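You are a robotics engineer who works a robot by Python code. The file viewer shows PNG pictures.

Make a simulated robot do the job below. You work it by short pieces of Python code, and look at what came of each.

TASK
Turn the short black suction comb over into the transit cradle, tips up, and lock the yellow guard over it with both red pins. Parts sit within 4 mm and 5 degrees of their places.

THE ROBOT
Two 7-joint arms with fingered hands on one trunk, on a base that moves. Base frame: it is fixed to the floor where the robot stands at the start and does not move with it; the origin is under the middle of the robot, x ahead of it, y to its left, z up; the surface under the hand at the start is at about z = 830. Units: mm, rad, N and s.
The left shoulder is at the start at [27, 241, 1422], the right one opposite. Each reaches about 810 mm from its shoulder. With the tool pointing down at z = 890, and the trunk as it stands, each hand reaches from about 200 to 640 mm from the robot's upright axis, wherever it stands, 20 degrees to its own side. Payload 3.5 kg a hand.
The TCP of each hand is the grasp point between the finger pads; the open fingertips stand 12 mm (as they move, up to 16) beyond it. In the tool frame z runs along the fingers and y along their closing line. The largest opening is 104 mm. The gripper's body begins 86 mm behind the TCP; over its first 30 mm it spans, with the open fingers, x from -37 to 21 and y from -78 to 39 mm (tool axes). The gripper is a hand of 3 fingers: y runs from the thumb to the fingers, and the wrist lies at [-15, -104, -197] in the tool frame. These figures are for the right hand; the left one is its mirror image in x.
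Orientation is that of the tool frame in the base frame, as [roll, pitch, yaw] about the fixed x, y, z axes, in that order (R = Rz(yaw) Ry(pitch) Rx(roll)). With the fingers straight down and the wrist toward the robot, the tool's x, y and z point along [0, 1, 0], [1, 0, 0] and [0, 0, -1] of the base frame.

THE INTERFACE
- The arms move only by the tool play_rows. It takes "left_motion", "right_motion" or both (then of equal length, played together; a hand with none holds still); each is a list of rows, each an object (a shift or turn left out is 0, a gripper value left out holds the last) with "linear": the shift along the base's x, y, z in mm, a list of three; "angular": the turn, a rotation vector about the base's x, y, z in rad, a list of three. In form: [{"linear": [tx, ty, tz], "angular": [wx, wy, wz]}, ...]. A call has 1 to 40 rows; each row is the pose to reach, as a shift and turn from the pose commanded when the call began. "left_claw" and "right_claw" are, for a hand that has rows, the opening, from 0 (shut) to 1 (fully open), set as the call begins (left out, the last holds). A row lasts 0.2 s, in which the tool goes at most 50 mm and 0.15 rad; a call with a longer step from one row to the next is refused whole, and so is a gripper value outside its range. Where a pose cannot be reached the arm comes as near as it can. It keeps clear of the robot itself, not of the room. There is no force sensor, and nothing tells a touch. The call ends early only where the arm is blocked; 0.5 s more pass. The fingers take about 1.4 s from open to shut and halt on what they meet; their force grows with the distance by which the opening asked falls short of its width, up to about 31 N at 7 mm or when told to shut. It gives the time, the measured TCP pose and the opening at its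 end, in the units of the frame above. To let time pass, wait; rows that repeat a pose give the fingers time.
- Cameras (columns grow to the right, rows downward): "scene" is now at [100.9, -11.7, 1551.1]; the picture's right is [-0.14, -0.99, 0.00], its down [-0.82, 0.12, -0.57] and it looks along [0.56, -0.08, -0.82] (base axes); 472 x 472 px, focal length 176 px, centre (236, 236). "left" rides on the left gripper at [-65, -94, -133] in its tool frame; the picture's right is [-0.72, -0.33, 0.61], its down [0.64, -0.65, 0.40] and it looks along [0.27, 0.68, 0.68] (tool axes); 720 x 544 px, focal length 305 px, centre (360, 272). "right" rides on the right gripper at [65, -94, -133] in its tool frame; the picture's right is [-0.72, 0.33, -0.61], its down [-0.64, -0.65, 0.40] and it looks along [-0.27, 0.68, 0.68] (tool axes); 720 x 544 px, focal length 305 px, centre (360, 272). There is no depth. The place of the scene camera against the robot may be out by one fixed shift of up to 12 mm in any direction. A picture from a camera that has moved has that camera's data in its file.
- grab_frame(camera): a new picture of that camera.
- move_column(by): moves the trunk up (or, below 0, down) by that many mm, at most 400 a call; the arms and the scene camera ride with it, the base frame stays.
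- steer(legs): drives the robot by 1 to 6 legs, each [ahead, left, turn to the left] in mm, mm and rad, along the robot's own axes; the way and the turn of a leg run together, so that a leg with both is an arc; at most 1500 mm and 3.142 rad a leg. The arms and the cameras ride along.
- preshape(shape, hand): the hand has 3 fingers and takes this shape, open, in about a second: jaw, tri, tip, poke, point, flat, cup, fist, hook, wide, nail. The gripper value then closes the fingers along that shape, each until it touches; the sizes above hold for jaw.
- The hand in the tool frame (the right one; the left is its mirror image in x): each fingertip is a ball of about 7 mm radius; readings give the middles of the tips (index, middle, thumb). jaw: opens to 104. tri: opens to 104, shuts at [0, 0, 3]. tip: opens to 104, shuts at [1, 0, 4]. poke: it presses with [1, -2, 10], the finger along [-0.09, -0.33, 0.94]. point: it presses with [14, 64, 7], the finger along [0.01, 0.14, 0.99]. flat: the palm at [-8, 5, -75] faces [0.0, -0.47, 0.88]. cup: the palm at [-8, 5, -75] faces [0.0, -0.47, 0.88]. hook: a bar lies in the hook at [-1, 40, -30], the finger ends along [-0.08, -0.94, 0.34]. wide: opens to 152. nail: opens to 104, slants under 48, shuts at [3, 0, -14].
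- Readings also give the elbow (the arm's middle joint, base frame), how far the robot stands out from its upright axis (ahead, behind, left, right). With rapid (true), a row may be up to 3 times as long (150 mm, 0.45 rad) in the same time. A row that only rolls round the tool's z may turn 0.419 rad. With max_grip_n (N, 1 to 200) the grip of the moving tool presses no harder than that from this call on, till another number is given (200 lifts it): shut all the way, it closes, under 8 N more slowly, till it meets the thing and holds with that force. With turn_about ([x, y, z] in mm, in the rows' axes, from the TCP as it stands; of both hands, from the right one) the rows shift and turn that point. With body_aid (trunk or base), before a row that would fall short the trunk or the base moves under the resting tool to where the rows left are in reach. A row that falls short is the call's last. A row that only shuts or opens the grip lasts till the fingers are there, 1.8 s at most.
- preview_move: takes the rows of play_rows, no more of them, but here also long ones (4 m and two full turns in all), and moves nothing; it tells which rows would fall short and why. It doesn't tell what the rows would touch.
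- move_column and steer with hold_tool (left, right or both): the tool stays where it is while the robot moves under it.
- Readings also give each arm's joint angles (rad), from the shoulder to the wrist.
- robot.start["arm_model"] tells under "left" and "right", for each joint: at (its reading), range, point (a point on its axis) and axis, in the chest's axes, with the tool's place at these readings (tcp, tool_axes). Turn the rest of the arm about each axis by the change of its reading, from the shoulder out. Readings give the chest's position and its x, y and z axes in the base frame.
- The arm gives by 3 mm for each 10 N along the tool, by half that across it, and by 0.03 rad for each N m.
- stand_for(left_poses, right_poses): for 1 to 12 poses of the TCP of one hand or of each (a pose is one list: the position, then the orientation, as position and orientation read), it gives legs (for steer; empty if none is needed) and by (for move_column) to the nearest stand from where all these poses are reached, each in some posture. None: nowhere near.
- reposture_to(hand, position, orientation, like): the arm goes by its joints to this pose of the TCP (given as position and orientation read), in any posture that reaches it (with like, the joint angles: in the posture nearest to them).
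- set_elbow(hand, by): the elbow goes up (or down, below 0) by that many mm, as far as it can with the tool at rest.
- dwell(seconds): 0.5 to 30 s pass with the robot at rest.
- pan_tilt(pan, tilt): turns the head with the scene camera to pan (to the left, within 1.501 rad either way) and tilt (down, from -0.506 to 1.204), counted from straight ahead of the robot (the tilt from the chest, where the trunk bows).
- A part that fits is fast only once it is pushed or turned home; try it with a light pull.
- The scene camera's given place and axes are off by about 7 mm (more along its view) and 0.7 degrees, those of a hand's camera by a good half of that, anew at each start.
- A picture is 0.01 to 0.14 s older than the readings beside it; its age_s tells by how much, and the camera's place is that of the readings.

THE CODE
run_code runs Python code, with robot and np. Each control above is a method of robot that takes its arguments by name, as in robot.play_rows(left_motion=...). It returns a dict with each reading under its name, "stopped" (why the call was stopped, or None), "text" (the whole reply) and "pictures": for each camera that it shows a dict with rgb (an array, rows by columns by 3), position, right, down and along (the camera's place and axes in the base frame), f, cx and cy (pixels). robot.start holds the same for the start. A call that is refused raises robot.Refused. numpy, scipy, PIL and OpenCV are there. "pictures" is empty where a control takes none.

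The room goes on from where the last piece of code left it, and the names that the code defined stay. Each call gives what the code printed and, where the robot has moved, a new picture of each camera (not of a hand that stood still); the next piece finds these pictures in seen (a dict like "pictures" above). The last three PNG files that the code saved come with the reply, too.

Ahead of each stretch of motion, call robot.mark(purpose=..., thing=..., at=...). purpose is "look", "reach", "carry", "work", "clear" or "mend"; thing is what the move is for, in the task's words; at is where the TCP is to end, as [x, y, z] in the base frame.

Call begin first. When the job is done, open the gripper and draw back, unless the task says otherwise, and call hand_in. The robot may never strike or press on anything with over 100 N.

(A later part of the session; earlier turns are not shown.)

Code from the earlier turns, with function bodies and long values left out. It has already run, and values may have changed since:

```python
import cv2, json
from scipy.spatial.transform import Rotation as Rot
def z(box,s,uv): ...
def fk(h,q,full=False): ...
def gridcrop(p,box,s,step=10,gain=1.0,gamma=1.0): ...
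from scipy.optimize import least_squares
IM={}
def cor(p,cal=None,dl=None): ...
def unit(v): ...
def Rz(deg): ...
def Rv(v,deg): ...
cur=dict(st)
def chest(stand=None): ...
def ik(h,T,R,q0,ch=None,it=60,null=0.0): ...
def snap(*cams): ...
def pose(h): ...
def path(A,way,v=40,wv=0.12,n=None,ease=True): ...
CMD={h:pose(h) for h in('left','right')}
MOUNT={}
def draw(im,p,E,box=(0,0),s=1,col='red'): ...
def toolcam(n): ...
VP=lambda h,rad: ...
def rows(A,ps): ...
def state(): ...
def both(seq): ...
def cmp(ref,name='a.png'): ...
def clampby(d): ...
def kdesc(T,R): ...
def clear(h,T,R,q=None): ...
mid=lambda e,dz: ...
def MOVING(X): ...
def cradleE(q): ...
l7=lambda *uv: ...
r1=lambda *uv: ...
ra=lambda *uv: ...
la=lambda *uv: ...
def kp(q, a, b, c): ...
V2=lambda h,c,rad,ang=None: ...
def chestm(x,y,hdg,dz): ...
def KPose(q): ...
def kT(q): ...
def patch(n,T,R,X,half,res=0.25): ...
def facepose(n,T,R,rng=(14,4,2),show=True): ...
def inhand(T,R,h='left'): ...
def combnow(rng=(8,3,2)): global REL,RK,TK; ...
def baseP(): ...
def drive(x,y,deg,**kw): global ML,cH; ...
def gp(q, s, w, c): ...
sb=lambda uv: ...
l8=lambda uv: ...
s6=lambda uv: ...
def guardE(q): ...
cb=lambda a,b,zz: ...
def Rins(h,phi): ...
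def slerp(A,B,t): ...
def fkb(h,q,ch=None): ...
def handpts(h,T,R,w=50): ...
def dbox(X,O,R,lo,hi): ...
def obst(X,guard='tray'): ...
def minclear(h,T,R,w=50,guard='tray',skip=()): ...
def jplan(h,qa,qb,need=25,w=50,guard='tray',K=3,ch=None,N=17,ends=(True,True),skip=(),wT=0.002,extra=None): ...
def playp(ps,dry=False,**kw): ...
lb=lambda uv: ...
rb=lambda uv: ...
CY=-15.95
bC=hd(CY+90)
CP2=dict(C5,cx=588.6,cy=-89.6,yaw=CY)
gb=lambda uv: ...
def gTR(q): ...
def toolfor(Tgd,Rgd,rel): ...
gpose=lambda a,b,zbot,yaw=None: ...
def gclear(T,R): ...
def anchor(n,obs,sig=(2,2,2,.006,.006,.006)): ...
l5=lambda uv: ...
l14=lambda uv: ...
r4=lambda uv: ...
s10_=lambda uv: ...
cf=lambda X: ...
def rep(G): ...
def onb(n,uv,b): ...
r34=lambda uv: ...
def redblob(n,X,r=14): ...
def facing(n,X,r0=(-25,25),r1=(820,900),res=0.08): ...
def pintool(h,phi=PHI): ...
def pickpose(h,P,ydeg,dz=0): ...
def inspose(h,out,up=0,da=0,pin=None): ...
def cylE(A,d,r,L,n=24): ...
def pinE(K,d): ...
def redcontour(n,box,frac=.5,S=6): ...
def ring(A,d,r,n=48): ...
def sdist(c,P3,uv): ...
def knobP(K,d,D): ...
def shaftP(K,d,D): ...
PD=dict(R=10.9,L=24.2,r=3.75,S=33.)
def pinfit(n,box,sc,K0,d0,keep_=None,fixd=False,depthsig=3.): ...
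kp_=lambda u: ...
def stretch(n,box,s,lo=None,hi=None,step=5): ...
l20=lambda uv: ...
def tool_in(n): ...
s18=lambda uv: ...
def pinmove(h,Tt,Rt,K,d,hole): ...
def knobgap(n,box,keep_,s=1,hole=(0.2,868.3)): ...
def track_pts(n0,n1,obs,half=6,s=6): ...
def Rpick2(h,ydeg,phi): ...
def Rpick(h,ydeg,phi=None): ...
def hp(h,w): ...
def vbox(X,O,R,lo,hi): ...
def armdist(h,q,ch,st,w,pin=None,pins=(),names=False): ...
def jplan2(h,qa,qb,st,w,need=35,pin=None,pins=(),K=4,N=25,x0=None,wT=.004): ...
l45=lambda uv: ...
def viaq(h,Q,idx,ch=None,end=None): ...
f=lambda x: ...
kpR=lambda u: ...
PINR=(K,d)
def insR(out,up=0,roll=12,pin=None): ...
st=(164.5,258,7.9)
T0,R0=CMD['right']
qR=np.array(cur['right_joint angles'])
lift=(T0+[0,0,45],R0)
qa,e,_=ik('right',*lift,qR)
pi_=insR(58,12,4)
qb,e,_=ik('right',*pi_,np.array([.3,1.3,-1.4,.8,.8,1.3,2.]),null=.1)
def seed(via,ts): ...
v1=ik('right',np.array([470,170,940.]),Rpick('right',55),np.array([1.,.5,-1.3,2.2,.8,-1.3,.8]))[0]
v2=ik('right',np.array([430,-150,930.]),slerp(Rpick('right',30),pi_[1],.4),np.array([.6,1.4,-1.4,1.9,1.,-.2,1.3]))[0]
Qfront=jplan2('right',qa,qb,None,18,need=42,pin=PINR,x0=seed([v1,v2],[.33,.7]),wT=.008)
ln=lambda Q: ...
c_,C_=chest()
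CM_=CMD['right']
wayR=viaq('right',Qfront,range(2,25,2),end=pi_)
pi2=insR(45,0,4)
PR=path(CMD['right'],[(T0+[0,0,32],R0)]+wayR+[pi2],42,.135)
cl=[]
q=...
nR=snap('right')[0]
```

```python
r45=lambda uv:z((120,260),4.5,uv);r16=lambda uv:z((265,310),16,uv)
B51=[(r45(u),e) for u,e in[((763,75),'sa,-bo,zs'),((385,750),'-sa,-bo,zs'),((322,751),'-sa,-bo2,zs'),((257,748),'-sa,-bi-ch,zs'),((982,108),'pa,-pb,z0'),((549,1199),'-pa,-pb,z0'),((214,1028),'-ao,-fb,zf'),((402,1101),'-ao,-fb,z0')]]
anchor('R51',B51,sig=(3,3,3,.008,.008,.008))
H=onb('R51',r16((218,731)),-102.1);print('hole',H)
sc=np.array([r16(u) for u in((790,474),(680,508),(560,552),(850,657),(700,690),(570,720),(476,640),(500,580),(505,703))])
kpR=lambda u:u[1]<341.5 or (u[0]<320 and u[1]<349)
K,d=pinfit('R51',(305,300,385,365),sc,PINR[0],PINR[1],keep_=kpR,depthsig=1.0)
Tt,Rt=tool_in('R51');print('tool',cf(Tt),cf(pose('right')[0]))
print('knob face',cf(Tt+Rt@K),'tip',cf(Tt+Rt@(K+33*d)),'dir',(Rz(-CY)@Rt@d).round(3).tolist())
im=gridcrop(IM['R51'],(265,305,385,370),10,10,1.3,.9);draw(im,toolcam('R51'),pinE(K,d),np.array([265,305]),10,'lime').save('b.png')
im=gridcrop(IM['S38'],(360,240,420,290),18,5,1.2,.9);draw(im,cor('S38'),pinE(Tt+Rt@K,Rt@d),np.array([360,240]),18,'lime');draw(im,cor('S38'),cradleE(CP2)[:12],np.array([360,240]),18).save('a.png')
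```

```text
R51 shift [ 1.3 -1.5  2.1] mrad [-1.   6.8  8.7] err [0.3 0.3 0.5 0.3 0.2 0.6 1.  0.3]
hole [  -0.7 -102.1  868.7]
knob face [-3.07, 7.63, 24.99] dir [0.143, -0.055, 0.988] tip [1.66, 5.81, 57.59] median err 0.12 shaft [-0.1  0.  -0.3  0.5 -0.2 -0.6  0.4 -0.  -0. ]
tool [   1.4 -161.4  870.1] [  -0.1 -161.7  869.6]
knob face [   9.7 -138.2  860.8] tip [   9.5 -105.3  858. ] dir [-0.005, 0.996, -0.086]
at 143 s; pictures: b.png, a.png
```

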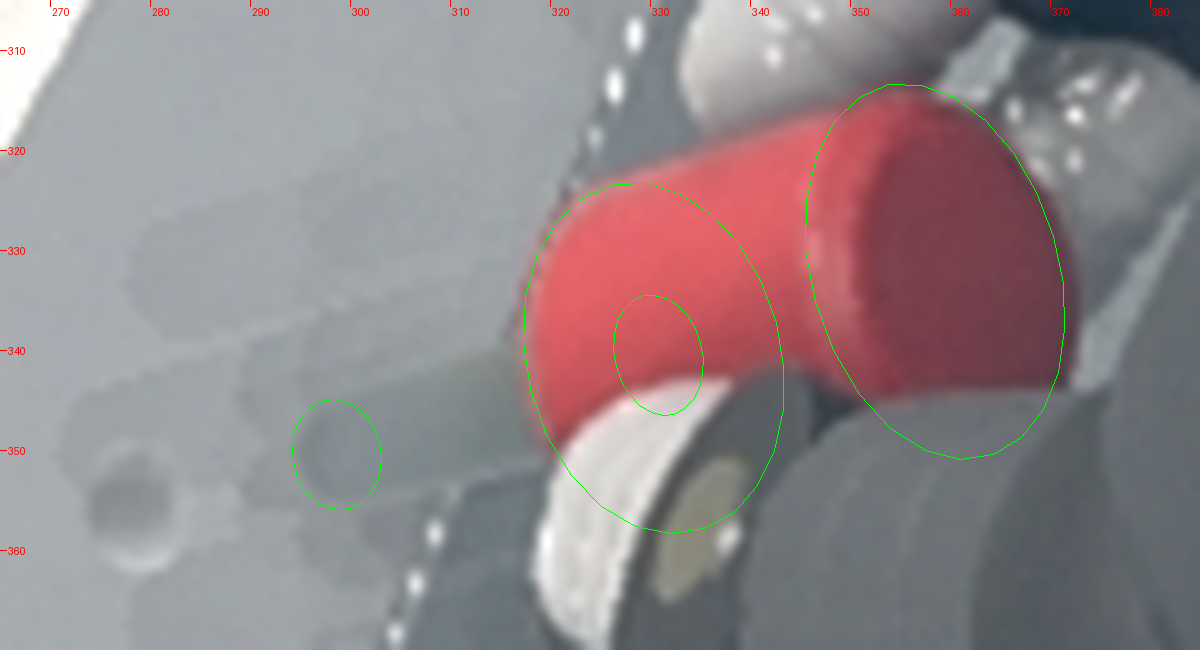

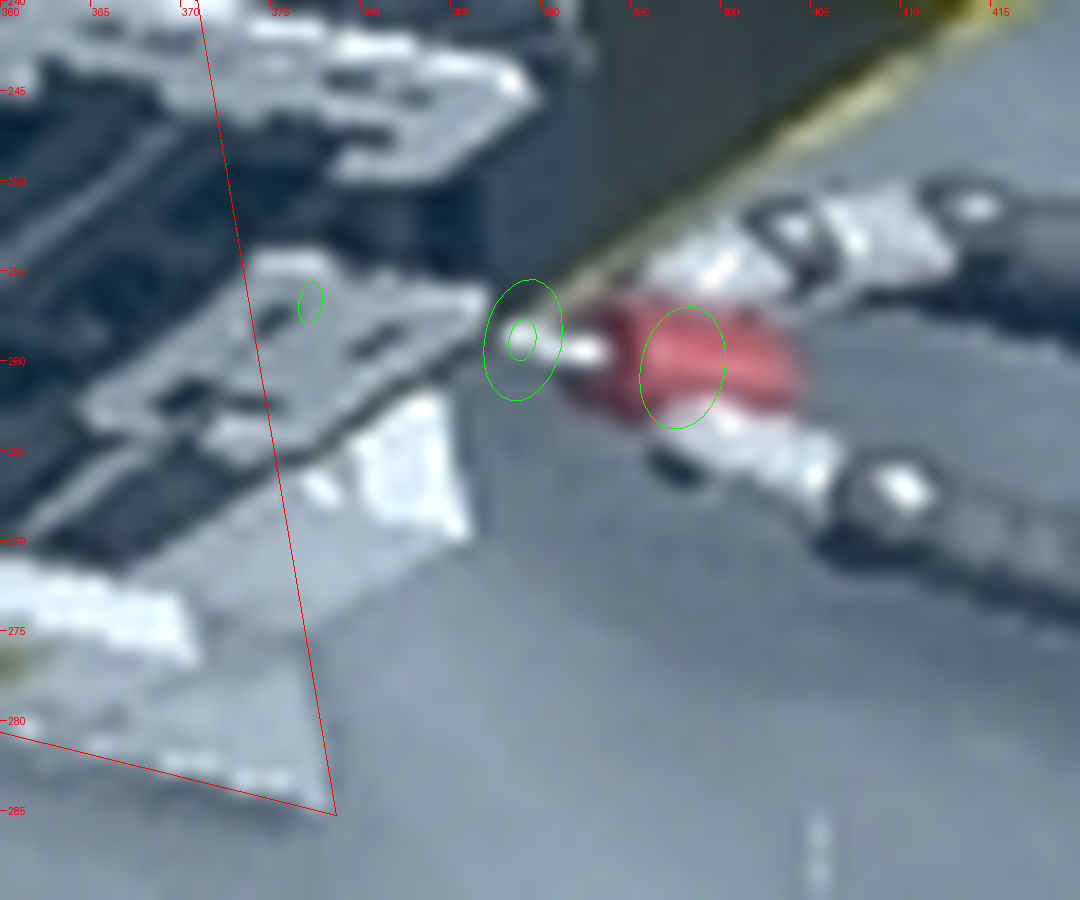

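```python
def redcontour2(n,box,S=6,frac=.5):
    a=IM[n]['rgb'][box[1]:box[3],box[0]:box[2]].astype(np.float32);red=(a[...,0]-(a[...,1]+a[...,2])/2)/(a[...,0]+10)
    red=cv2.resize(red,None,fx=S,fy=S,interpolation=cv2.INTER_CUBIC);lo=np.percentile(red,15)
    m0=red>lo+.5*(red.max()-lo);hi=np.median(red[m0])
    cs,_=cv2.findContours((red>lo+frac*(hi-lo)).astype(np.uint8),cv2.RETR_EXTERNAL,cv2.CHAIN_APPROX_NONE)
    c=max(cs,key=len)[:,0,:];return (c[::12]+.5)/S+np.array(box[:2])
def pinfit2(n,box,sc,K0,d0,keep_,frac=.42):
    c=toolcam(n);kc=redcontour2(n,box,frac=frac);kc=kc[[keep_(u) for u in kc]]
    M0=K0-12*d0;v0=unit(M0-c['position']);e1=unit(np.cross(v0,[0,1,0]));e2=np.cross(v0,e1);u=unit(np.cross(d0,[0,1,0]));v=np.cross(d0,u)
    def par(x): d=unit(d0+u*x[2]+v*x[3]);return M0+e1*x[0]+e2*x[1]+12*d,d
    def f(x):
        K,d=par(x);return np.concatenate([sdist(c,knobP(K,d,PD),kc)-x[4],sdist(c,shaftP(K,d,PD),sc)*3])
    r=least_squares(f,np.zeros(5),loss='soft_l1',f_scale=.4,x_scale=[1,1,.03,.03,1]);K,d=par(r.x)
    print(n,'face',K.round(2).tolist(),'dir',d.round(3).tolist(),'tip',(K+d*PD['S']).round(2).tolist(),'edge bias',r.x[4].round(2),'median',np.median(np.abs(r.fun[:len(kc)])).round(2),'shaft',(r.fun[len(kc):]/3).round(1))
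    return K,d
sc50=np.array([z((260,270),7,u) for u in((385,472),(310,488),(245,503),(390,561),(320,574),(250,588),(208,550))])
sc49=np.array([z((260,250),7,u) for u in((365,584),(300,594),(240,604),(375,672),(300,683),(240,692),(196,652))])
pinfit2('R49',(300,300,385,365),sc49,np.array([3.55,2.24,15.13]),np.array([.245,-.007,.97]),lambda u:True)
pinfit2('R50',(305,300,385,365),sc50,*PINR,lambda u:u[1]<343 or (u[0]<319.5 and u[1]<350))
K,d=pinfit2('R51',(305,300,385,365),sc,*PINR,kpR)
print('knob face',cf(Tt+Rt@K),'tip',cf(Tt+Rt@(K+33*d)),'dir',(Rz(-CY)@Rt@d).round(3).tolist())
for t in cur['right_fingertips']:
    v=np.array(t)-K;print('along',round(-v@d,1),'radial',round(np.linalg.norm(v-d*(v@d)),1))
im=gridcrop(IM['R51'],(265,305,385,370),10,10,1.3,.9);draw(im,toolcam('R51'),pinE(K,d),np.array([265,305]),10,'lime').save('b.png')
s18=lambda uv:z((360,240),18,uv)
anchor('S38',[(s18((336,812)),'-pa,-pb,z0'),(s18((470,540)),'-sa,-bo,zs'),(s18((200,663)),'-ao,-fb,zf')],sig=(2,2,2,.003,.003,.003))
im=gridcrop(IM['S38'],(375,245,415,275),28,5,1.2,.9);draw(im,cor('S38'),pinE(Tt+Rt@K,Rt@d),np.array([375,245]),28,'lime').save('a.png')
```

```text
R49 face [3.58, 2.21, 15.14] dir [0.245, -0.01, 0.969] tip [11.68, 1.89, 47.13] edge bias 0.19 median 0.14 shaft [-0.   0.2  0.3  0.1  0.2  0.2  0. ]
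R50 face [1.98, 3.32, 13.31] dir [0.216, -0.171, 0.961] tip [9.11, -2.34, 45.02] edge bias 2.75 median 3.28 shaft [-1.5 -0.   1.1  1.2 -0.1 -1.4  0.1]
R51 face [0.47, 2.06, 15.56] dir [0.121, -0.018, 0.992] tip [4.47, 1.46, 48.31] edge bias -0.18 median 0.16 shaft [-0.3 -0.2 -0.5 -0.  -0.5 -0.9  0.4 -0.1 -0. ]
knob face [   4.1 -146.2  866.8] tip [   5.  -113.5  863.2] dir [0.03, 0.993, -0.111]
along 10.5 radial 14.6
along 13.2 radial 15.0
along 12.4 radial 17.4
S38 shift [-0.5  0.  -0.1] mrad [ 0.1  0.5 -0.5] err [0.1 0.4 0.4]
at 143 s; pictures: b.png, a.png
```

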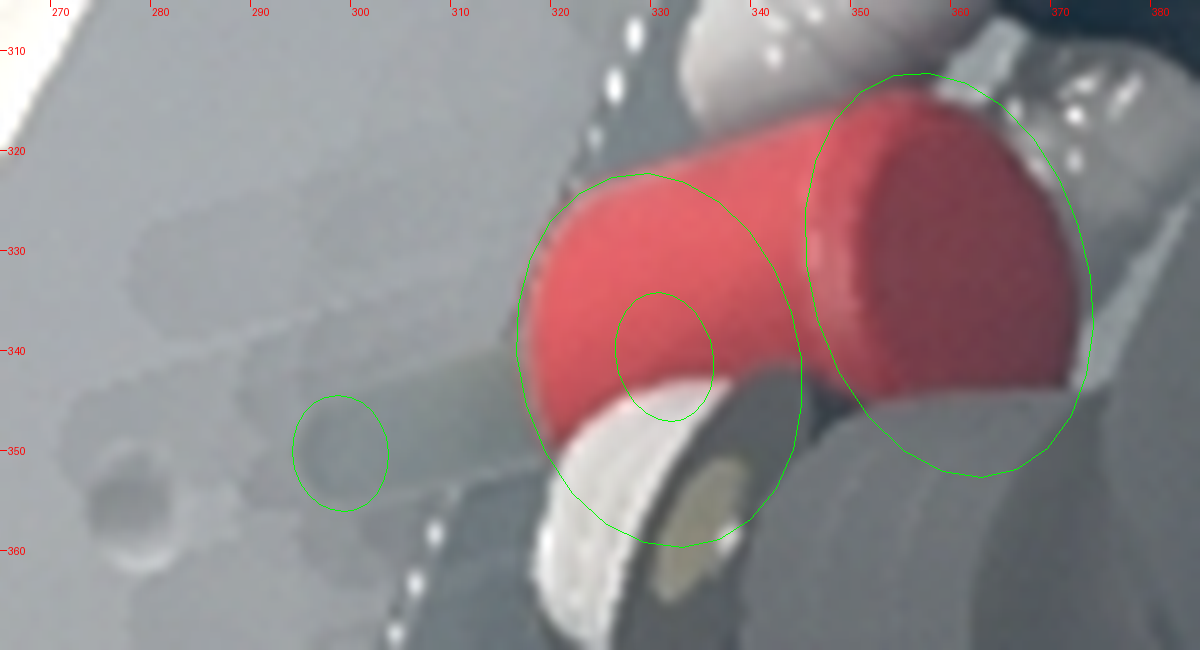

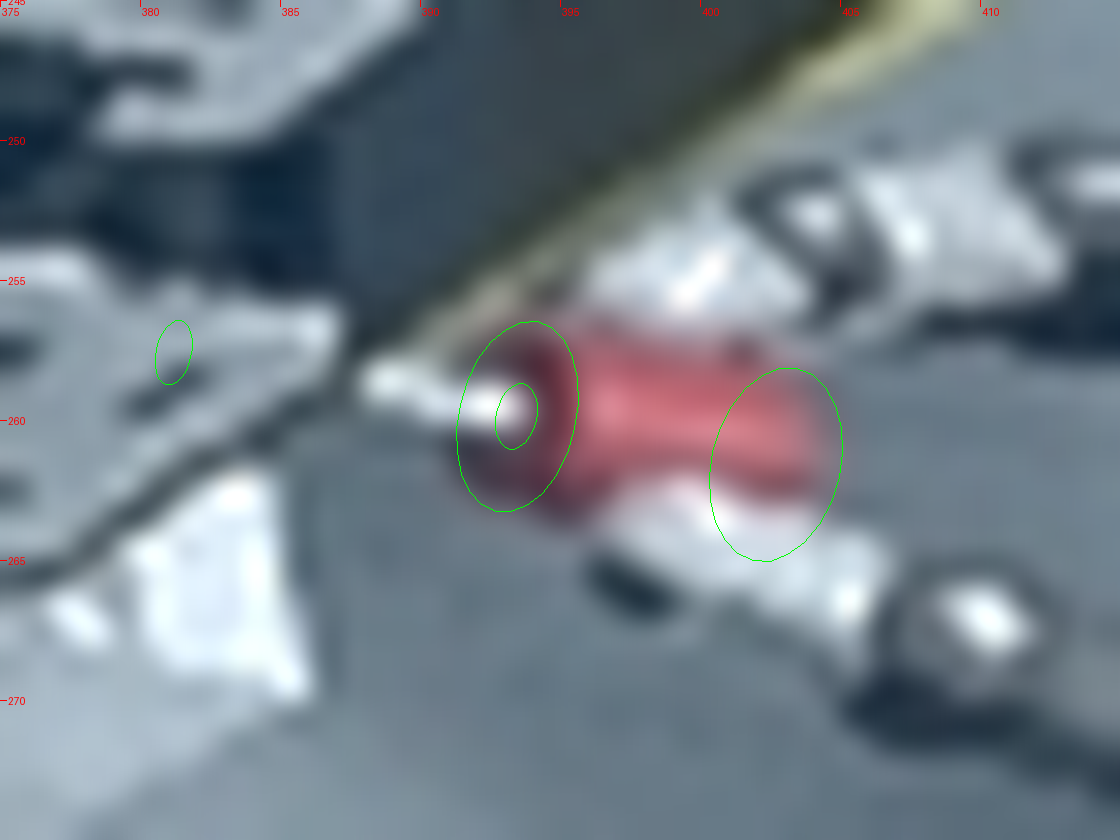

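```python
K=K-unit(K-MOUNT['right'][0])*0.5
def pinmove(h,Tt,Rt,K,d,hole,roll=0):
    s=1 if h=='left' else -1;T0,R0=CMD[h]
    tl=K+PD['S']*d;tip=Tt+Rt@tl;rv=np.cross(Rt@d,-s*bC)
    def P(depth,f=1.):
        M=Rv(bC,roll*f+1e-9)@Rot.from_rotvec(rv*f).as_matrix();tgt=hole-s*bC*depth
        lat=tgt-tip;lat=lat-bC*(lat@bC);dt=(tgt-tip)-lat*(1-f)
        return T0+dt+(Rt@tl-M@Rt@tl),M@R0
    return P
PRf=pinmove('right',Tt,Rt,K,d,cb(-0.5,-102.1,868.9),roll=5)
q=np.array(cur['right_joint angles'])
for dep in(-3,33):
    q,e,pts=ik('right',*PRf(dep),q);print(PRf(dep)[0],q.round(2),e.round(1),pts[5],armdist('right',q,chest(),st,18)[0].round())
robot.mark(purpose='work',thing='red pin',at=[float(x) for x in PRf(33)[0]])
playp({'right':[PRf(-10.5,.35),PRf(-8.5,.8),PRf(-5.5),PRf(-3)]})
nR=snap('right')[0]
gridcrop(IM[nR],(120,260,400,544),4.5,20,1.3,.9).save('b.png')
stretch(nR,(270,315,335,370),18).save('a.png')
```

```text
[ 540.5 -236.   870.9] [ 0.4  1.2 -1.8  0.7  1.1  1.5  2.1] 0.0 [ 384.9 -394.7  896.3] [ 35.  18.  34.  36.  16.  37.  38.  11.  40.  25.  11.  25.  21.  22.
  19. 115. 172. 167. 100.]
[ 550.3 -201.4  870.9] [ 0.5  1.3 -1.8  1.   1.   1.4  2. ] 0.0 [ 394.8 -360.1  896.3] [  3.   5.   4.  29.  16.  33.  38.  11.  40.  25.  11.  25.  21.  22.
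  19. 115. 184. 169. 107.]
t 144.5 stopped None []
  left [653.6, 605.4, 1055.5] [2.155, 0.687, 1.15] w 38.0 q [0.106, 0.935, -0.134, 1.866, 2.37, -0.204, -0.742]
  right [542.1, -235.7, 870.7] [-2.21, -1.366, 0.345] w 14.9 q [0.442, 1.253, -1.803, 0.764, 1.049, 1.504, 2.136]
  right off [ 1.6  0.3 -0.2] mrad [-1.8  2.6 -3.8]
['R52']
at 144 s; pictures: scene, right, b.png, a.png
```

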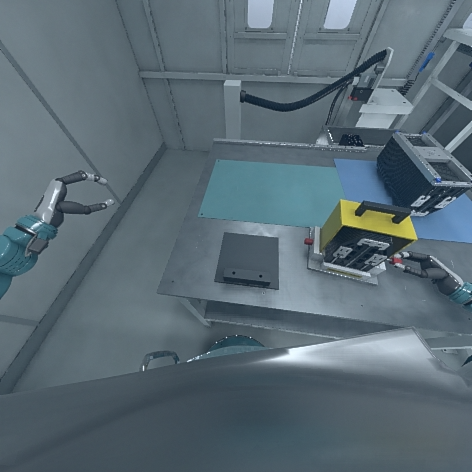

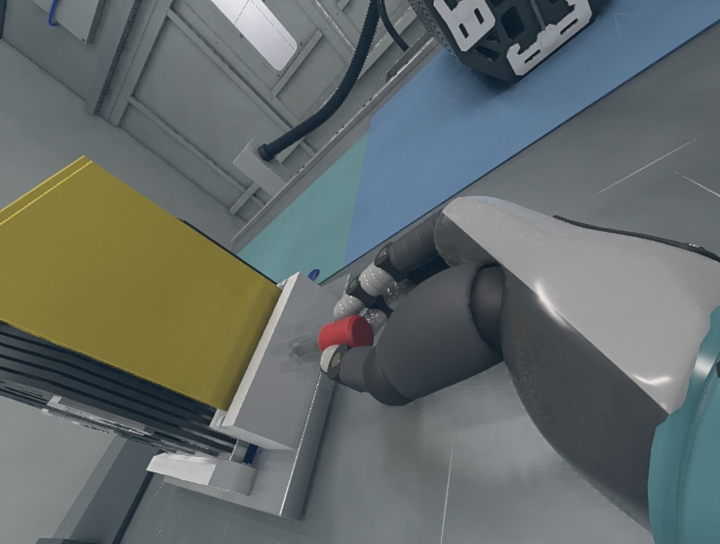

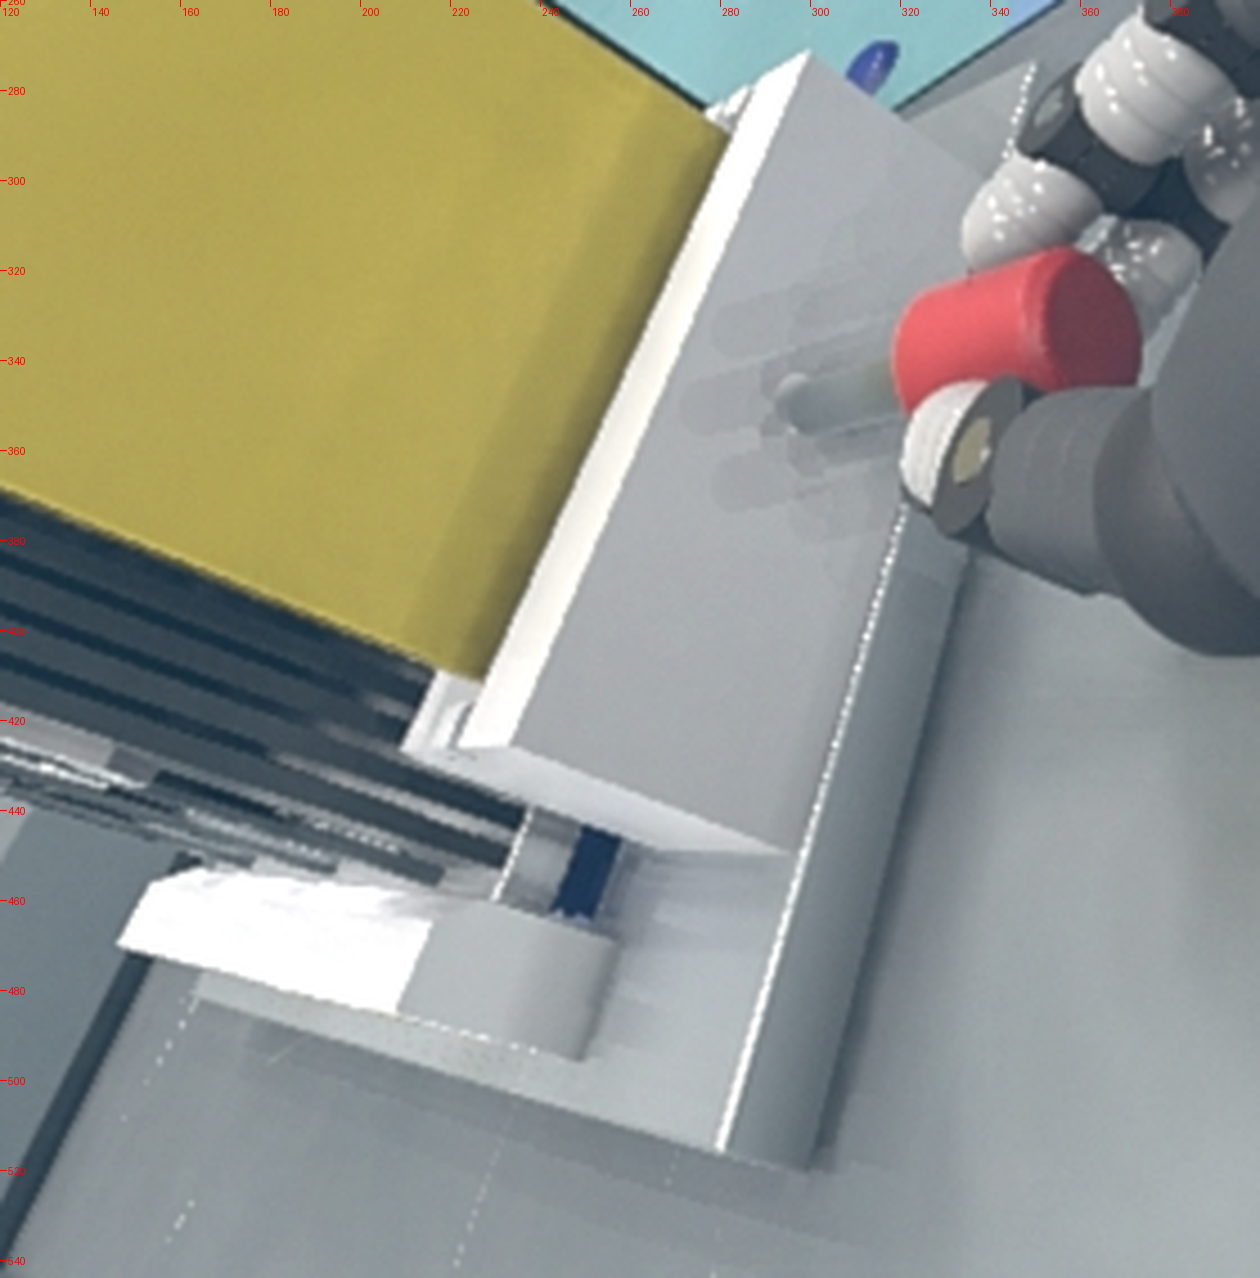

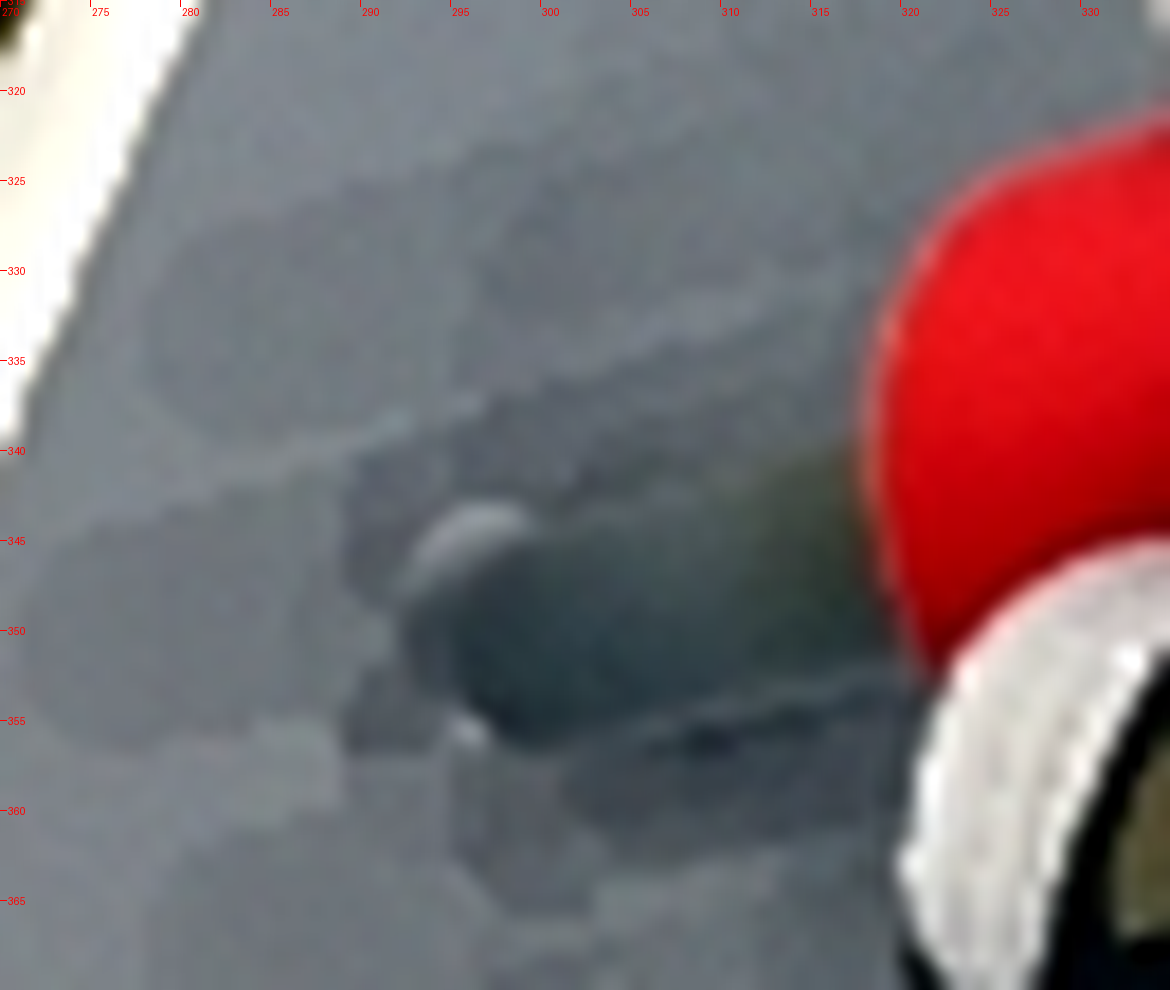

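```python
r18=lambda uv:z((270,315),18,uv)
B52=[(r45(u),e) for u,e in[((809,49),'sa,-bo,zs'),((513,745),'-sa,-bo,zs'),((457,747),'-sa,-bo2,zs'),((400,748),'-sa,-bi-ch,zs'),((1035,60),'pa,-pb,z0'),((721,1153),'-pa,-pb,z0'),((397,1013),'-ao,-fb,zf'),((583,1060),'-ao,-fb,z0'),((117,943),'-ao,fb,zf')]]
anchor('R52',B52,sig=(3,3,3,.008,.008,.008))
H=onb('R52',r18((490,627)),-102.1);print('hole',H)
sc=np.array([r18(u) for u in((830,445),(700,492),(560,538),(880,668),(720,707),(560,748),(448,660),(470,580),(485,725))])
K,d=pinfit2('R52',(305,300,385,365),sc,K,d,lambda u:u[1]<343 or (u[0]<321 and u[1]<350))
Tt,Rt=tool_in('R52');print('knob face',cf(Tt+Rt@K),'tip',cf(Tt+Rt@(K+33*d)),'dir',(Rz(-CY)@Rt@d).round(3).tolist())
```

```text
R52 shift [1.2 0.4 2.4] mrad [-3.8  3.6  4.5] err [0.2 0.5 0.4 0.7 0.6 1.4 0.3 0.8 0.1]
hole [  -0.5 -102.1  869. ]
R52 face [0.15, 1.47, 15.05] dir [0.127, -0.026, 0.992] tip [4.34, 0.62, 47.77] edge bias -0.41 median 0.14 shaft [ 0.1 -0.2 -0.3  0.2 -0.1 -0.2  0.3 -0.  -0.1]
knob face [  -2.4 -138.7  869.2] tip [  -2.4 -105.7  869.4] dir [-0.0, 1.0, 0.005]
at 144 s; pictures: none, as the robot has not moved
```

```python
PRf=pinmove('right',Tt,Rt,K,d,cb(-0.6,-102.1,869.1))
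playp({'right':[PRf(-3,1),PRf(-1),PRf(1.5),PRf(4),PRf(7)]})
nR=snap('right')[0]
stretch(nR,(275,300,385,375),11,40,190).save('a.png');print(cur['right_fingertips'])
```

```text
t 145.8 stopped None []
  left [653.6, 605.4, 1055.3] [2.155, 0.687, 1.15] w 38.0 q [0.106, 0.923, -0.134, 1.857, 2.367, -0.213, -0.749]
  right [545.6, -227.8, 871.4] [-2.244, -1.365, 0.376] w 13.9 q [0.517, 1.264, -1.89, 0.822, 1.075, 1.477, 2.094]
  right off [ 0.5 -1.6  0.6] mrad [-4.2 -0.2 -5.8]
['R53']
[[5.7, 13.8, 4.3], [-10.8, 13.7, 3.8], [-1.0, -15.3, 2.7]]
at 146 s; pictures: scene, right, a.png
```

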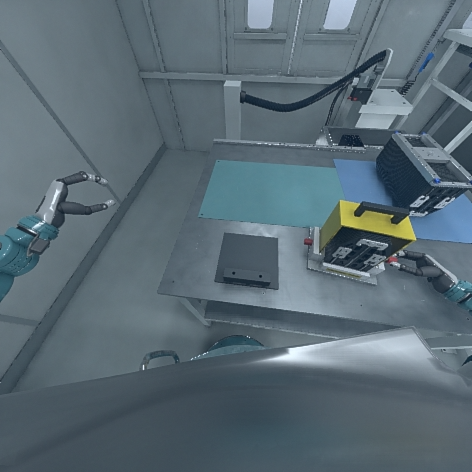

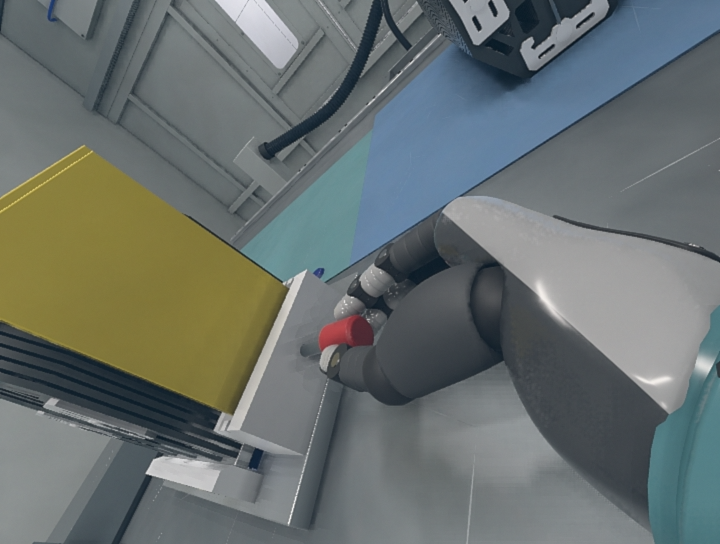

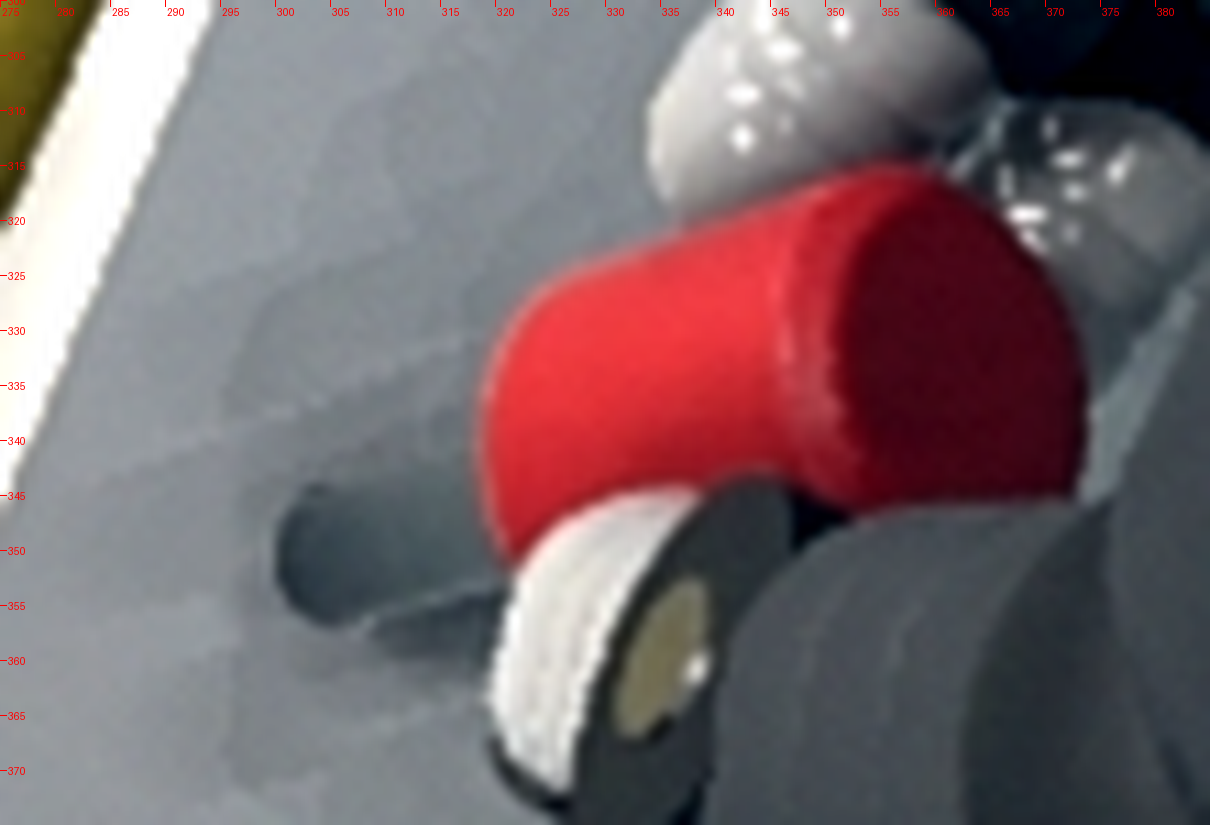

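```python
playp({'right':[PRf(x) for x in(10,14,18,21,24,27,30,33,35.5,37.5)]},max_grip_n=18)
nR=snap('right')[0];nS=snap('scene')[0]
print(cur['right_fingertips'],cf(pose('right')[0]),cf(CMD['right'][0]))
stretch(nR,(290,290,400,375),11,30,190).save('a.png')
gridcrop(IM[nR],(140,250,420,544),4.3,20,1.3,.9).save('b.png')
```

```text
t 147.9 stopped None []
  left [652.5, 603.5, 1054.6] [2.155, 0.687, 1.15] w 38.0 q [0.106, 0.925, -0.134, 1.857, 2.368, -0.211, -0.749]
  right [553.2, -199.3, 871.5] [-2.251, -1.364, 0.381] w 13.5 q [0.564, 1.318, -1.868, 1.005, 1.042, 1.367, 2.007]
  right off [-0.3 -2.4  0.7] mrad [-5.9  0.2 -7.6]
['R54']
['S39']
[[7.2, 12.7, 4.3], [-10.2, 14.4, 2.4], [0.3, -13.8, 3.1]] [  -3.9 -115.2  871.5] [  -4.3 -112.8  870.8]
at 148 s; pictures: scene, right, a.png, b.png
```

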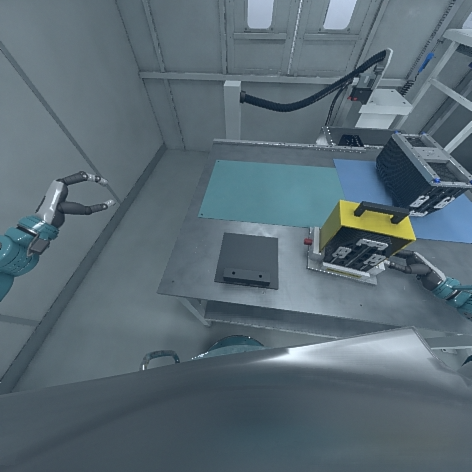

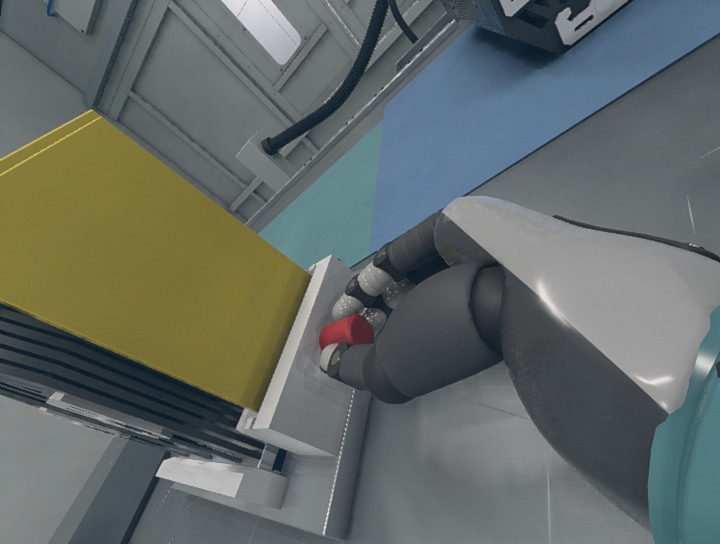

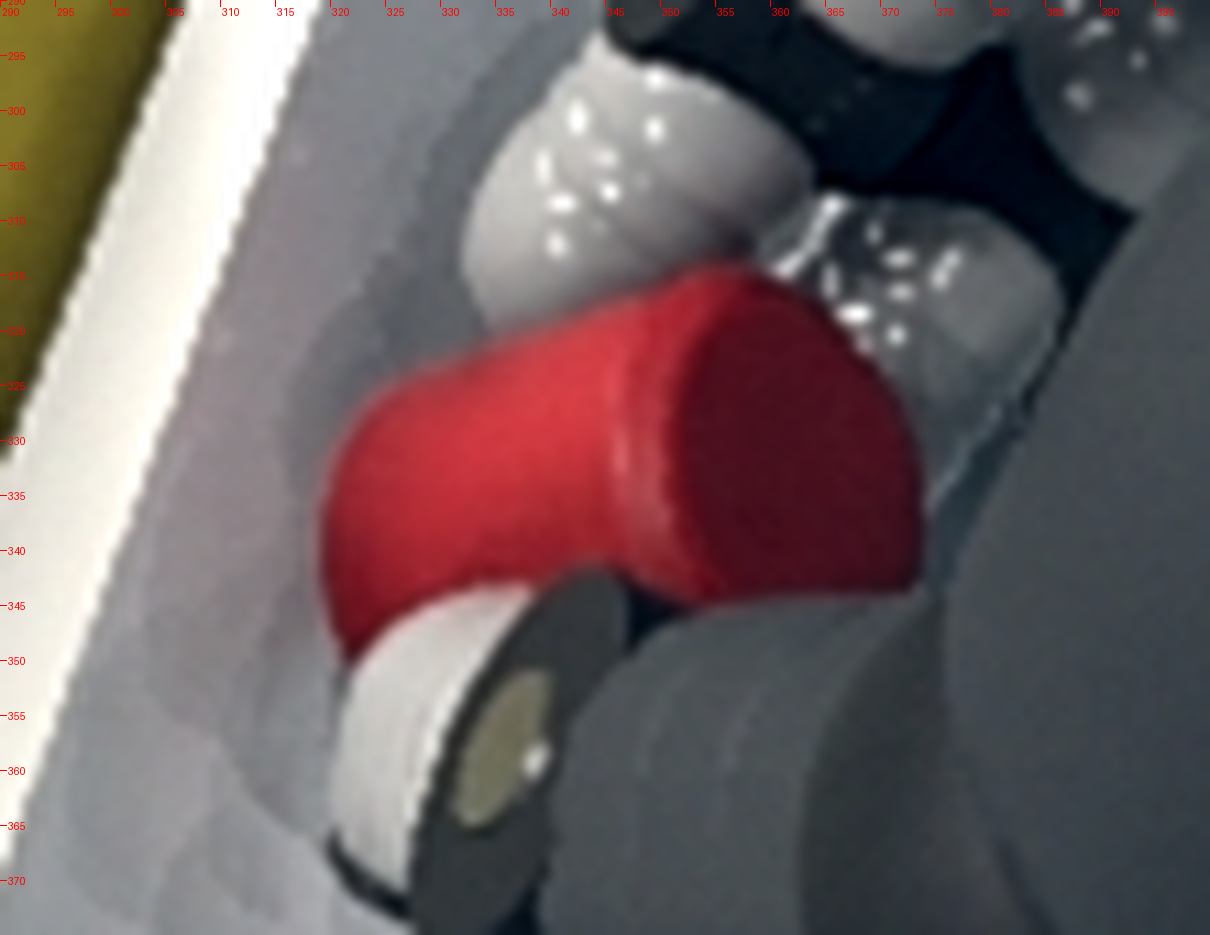

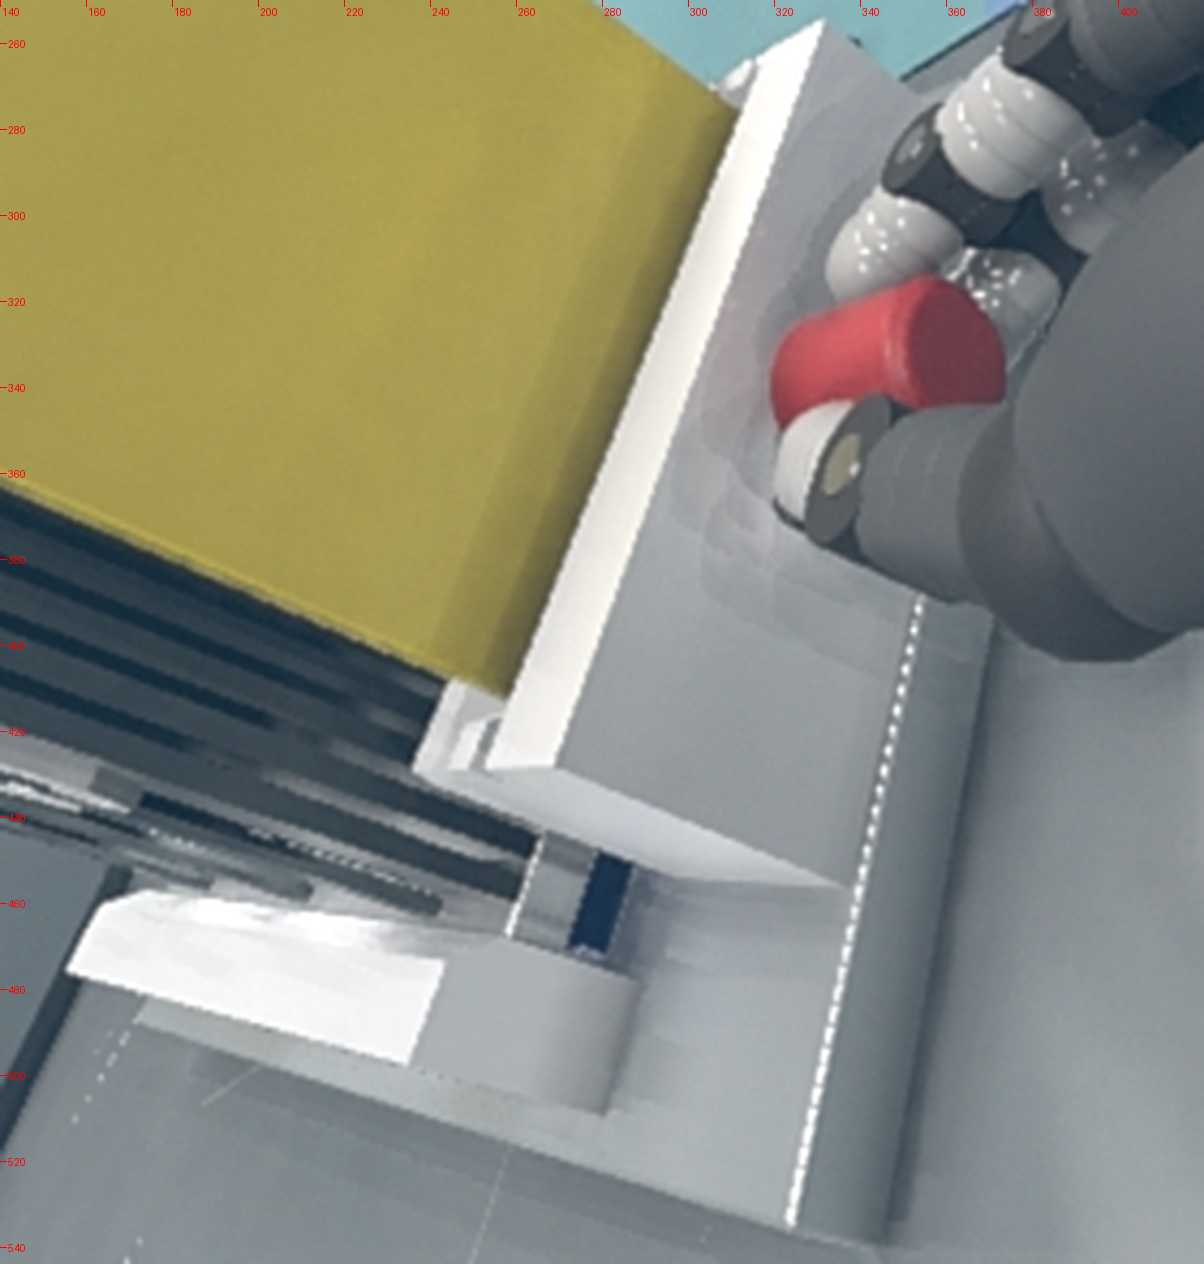

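```python
r43=lambda uv:z((140,250),4.3,uv)
B54=[(r43(u),e) for u,e in[((824,18),'sa,-bo,zs'),((554,765),'-sa,-bo,zs'),((486,768),'-sa,-bo2,zs'),((413,770),'-sa,-bi-ch,zs'),((790,1226),'-pa,-pb,z0'),((408,1064),'-ao,-fb,zf'),((604,1116),'-ao,-fb,z0'),((67,971),'-ao,fb,zf')]]
anchor('R54',B54,sig=(3,3,3,.008,.008,.008))
redcontour_old=redcontour;redcontour=lambda n,box:redcontour2(n,box,frac=.42)
x=knobgap('R54',(305,300,385,365),lambda u:u[1]<341 or (u[0]<321 and u[1]<348),s=-1,hole=(-0.5,869.0))
Tt,Rt=tool_in('R54');print(cf(Tt),cf(Tt+Rt@K),(Rz(-CY)@Rt@d).round(3).tolist())
im=gridcrop(IM['R54'],(285,300,395,365),11,10,1.3,.9);draw(im,cor('R54'),pinE(cb(-0.5,-102.1,869),bC),np.array([285,300]),11,'lime').save('b.png')
```

```text
R54 shift [ 1.3 -0.9 -0.7] mrad [-1.   0.9  3.7] err [0.3 0.1 0.2 0.1 1.  0.7 0.3 0.1]
R54 a, gap, z [-0.45, -0.61, 868.96] median err 0.35
[  -1.9 -116.   871. ] [  -0.3 -101.1  869. ] [0.0, 1.0, -0.002]
at 148 s; pictures: b.png
```

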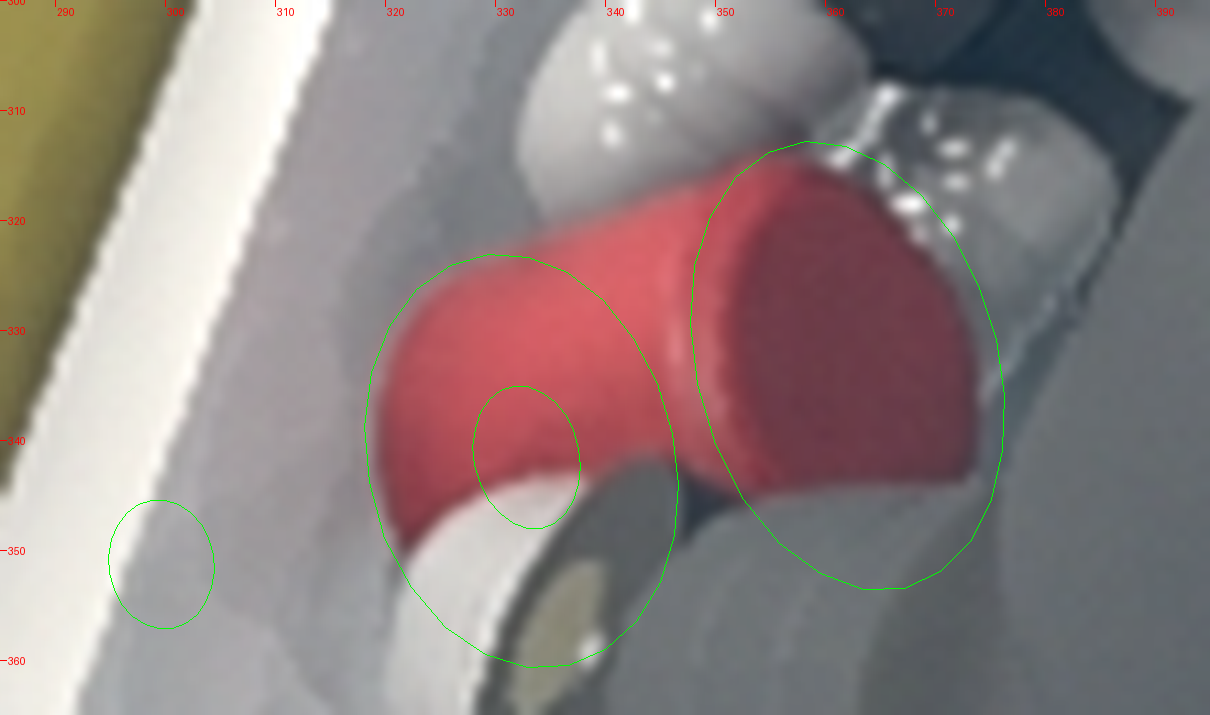

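```python
playp({'right':[PRf(x) for x in(40,42,42,38,35,33)]},max_grip_n=24)
nR=snap('right')[0]
B55=track_pts('R54',nR,B54,s=12);print([(a[0]-dict((e,u) for u,e in B54)[a[1]]).round(1).tolist() for a in B55])
anchor(nR,B55,sig=(3,3,3,.008,.008,.008))
x=knobgap(nR,(305,300,385,365),lambda u:u[1]<339 or (u[0]<321 and u[1]<346),s=-1,hole=(-0.5,869.0))
Tt,Rt=tool_in(nR);print(cf(Tt),cf(pose('right')[0]),cf(CMD['right'][0]),cur['right_fingertips'])
im=gridcrop(IM[nR],(285,300,395,365),11,10,1.3,.9);draw(im,cor(nR),pinE(cb(-0.5,-102.1,869),bC),np.array([285,300]),11,'lime').save('b.png')
```

```text
t 149.9 stopped None []
  left [653.8, 605.3, 1055.9] [2.155, 0.687, 1.15] w 38.0 q [0.106, 0.925, -0.134, 1.859, 2.368, -0.211, -0.749]
  right [553.9, -203.0, 870.8] [-2.244, -1.365, 0.376] w 13.2 q [0.553, 1.309, -1.864, 0.979, 1.044, 1.382, 2.019]
  right off [ 1.7 -1.8 -0. ] mrad [-4.2 -0.2 -5.8]
['R55']
[[-2.2, 1.0], [-2.8, -0.2], [-2.5, -0.2], [-2.0, -0.2], [-2.2, -0.8], [-2.2, -0.8], [-0.8, -0.5]]
R55 shift [ 1.  -1.   0.7] mrad [-1.7  1.9  1.3] err [0.1 0.1 0.2 0.2 0.6 0.1 0. ]
R55 a, gap, z [-0.48, 1.53, 868.93] median err 0.25
[  -2.  -118.5  871. ] [  -2.2 -118.6  870.8] [  -4.3 -117.3  870.8] [[5.4, 14.3, 3.6], [-10.8, 13.7, 4.0], [0.8, -13.6, 2.6]]
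at 150 s; pictures: scene, b.png
```

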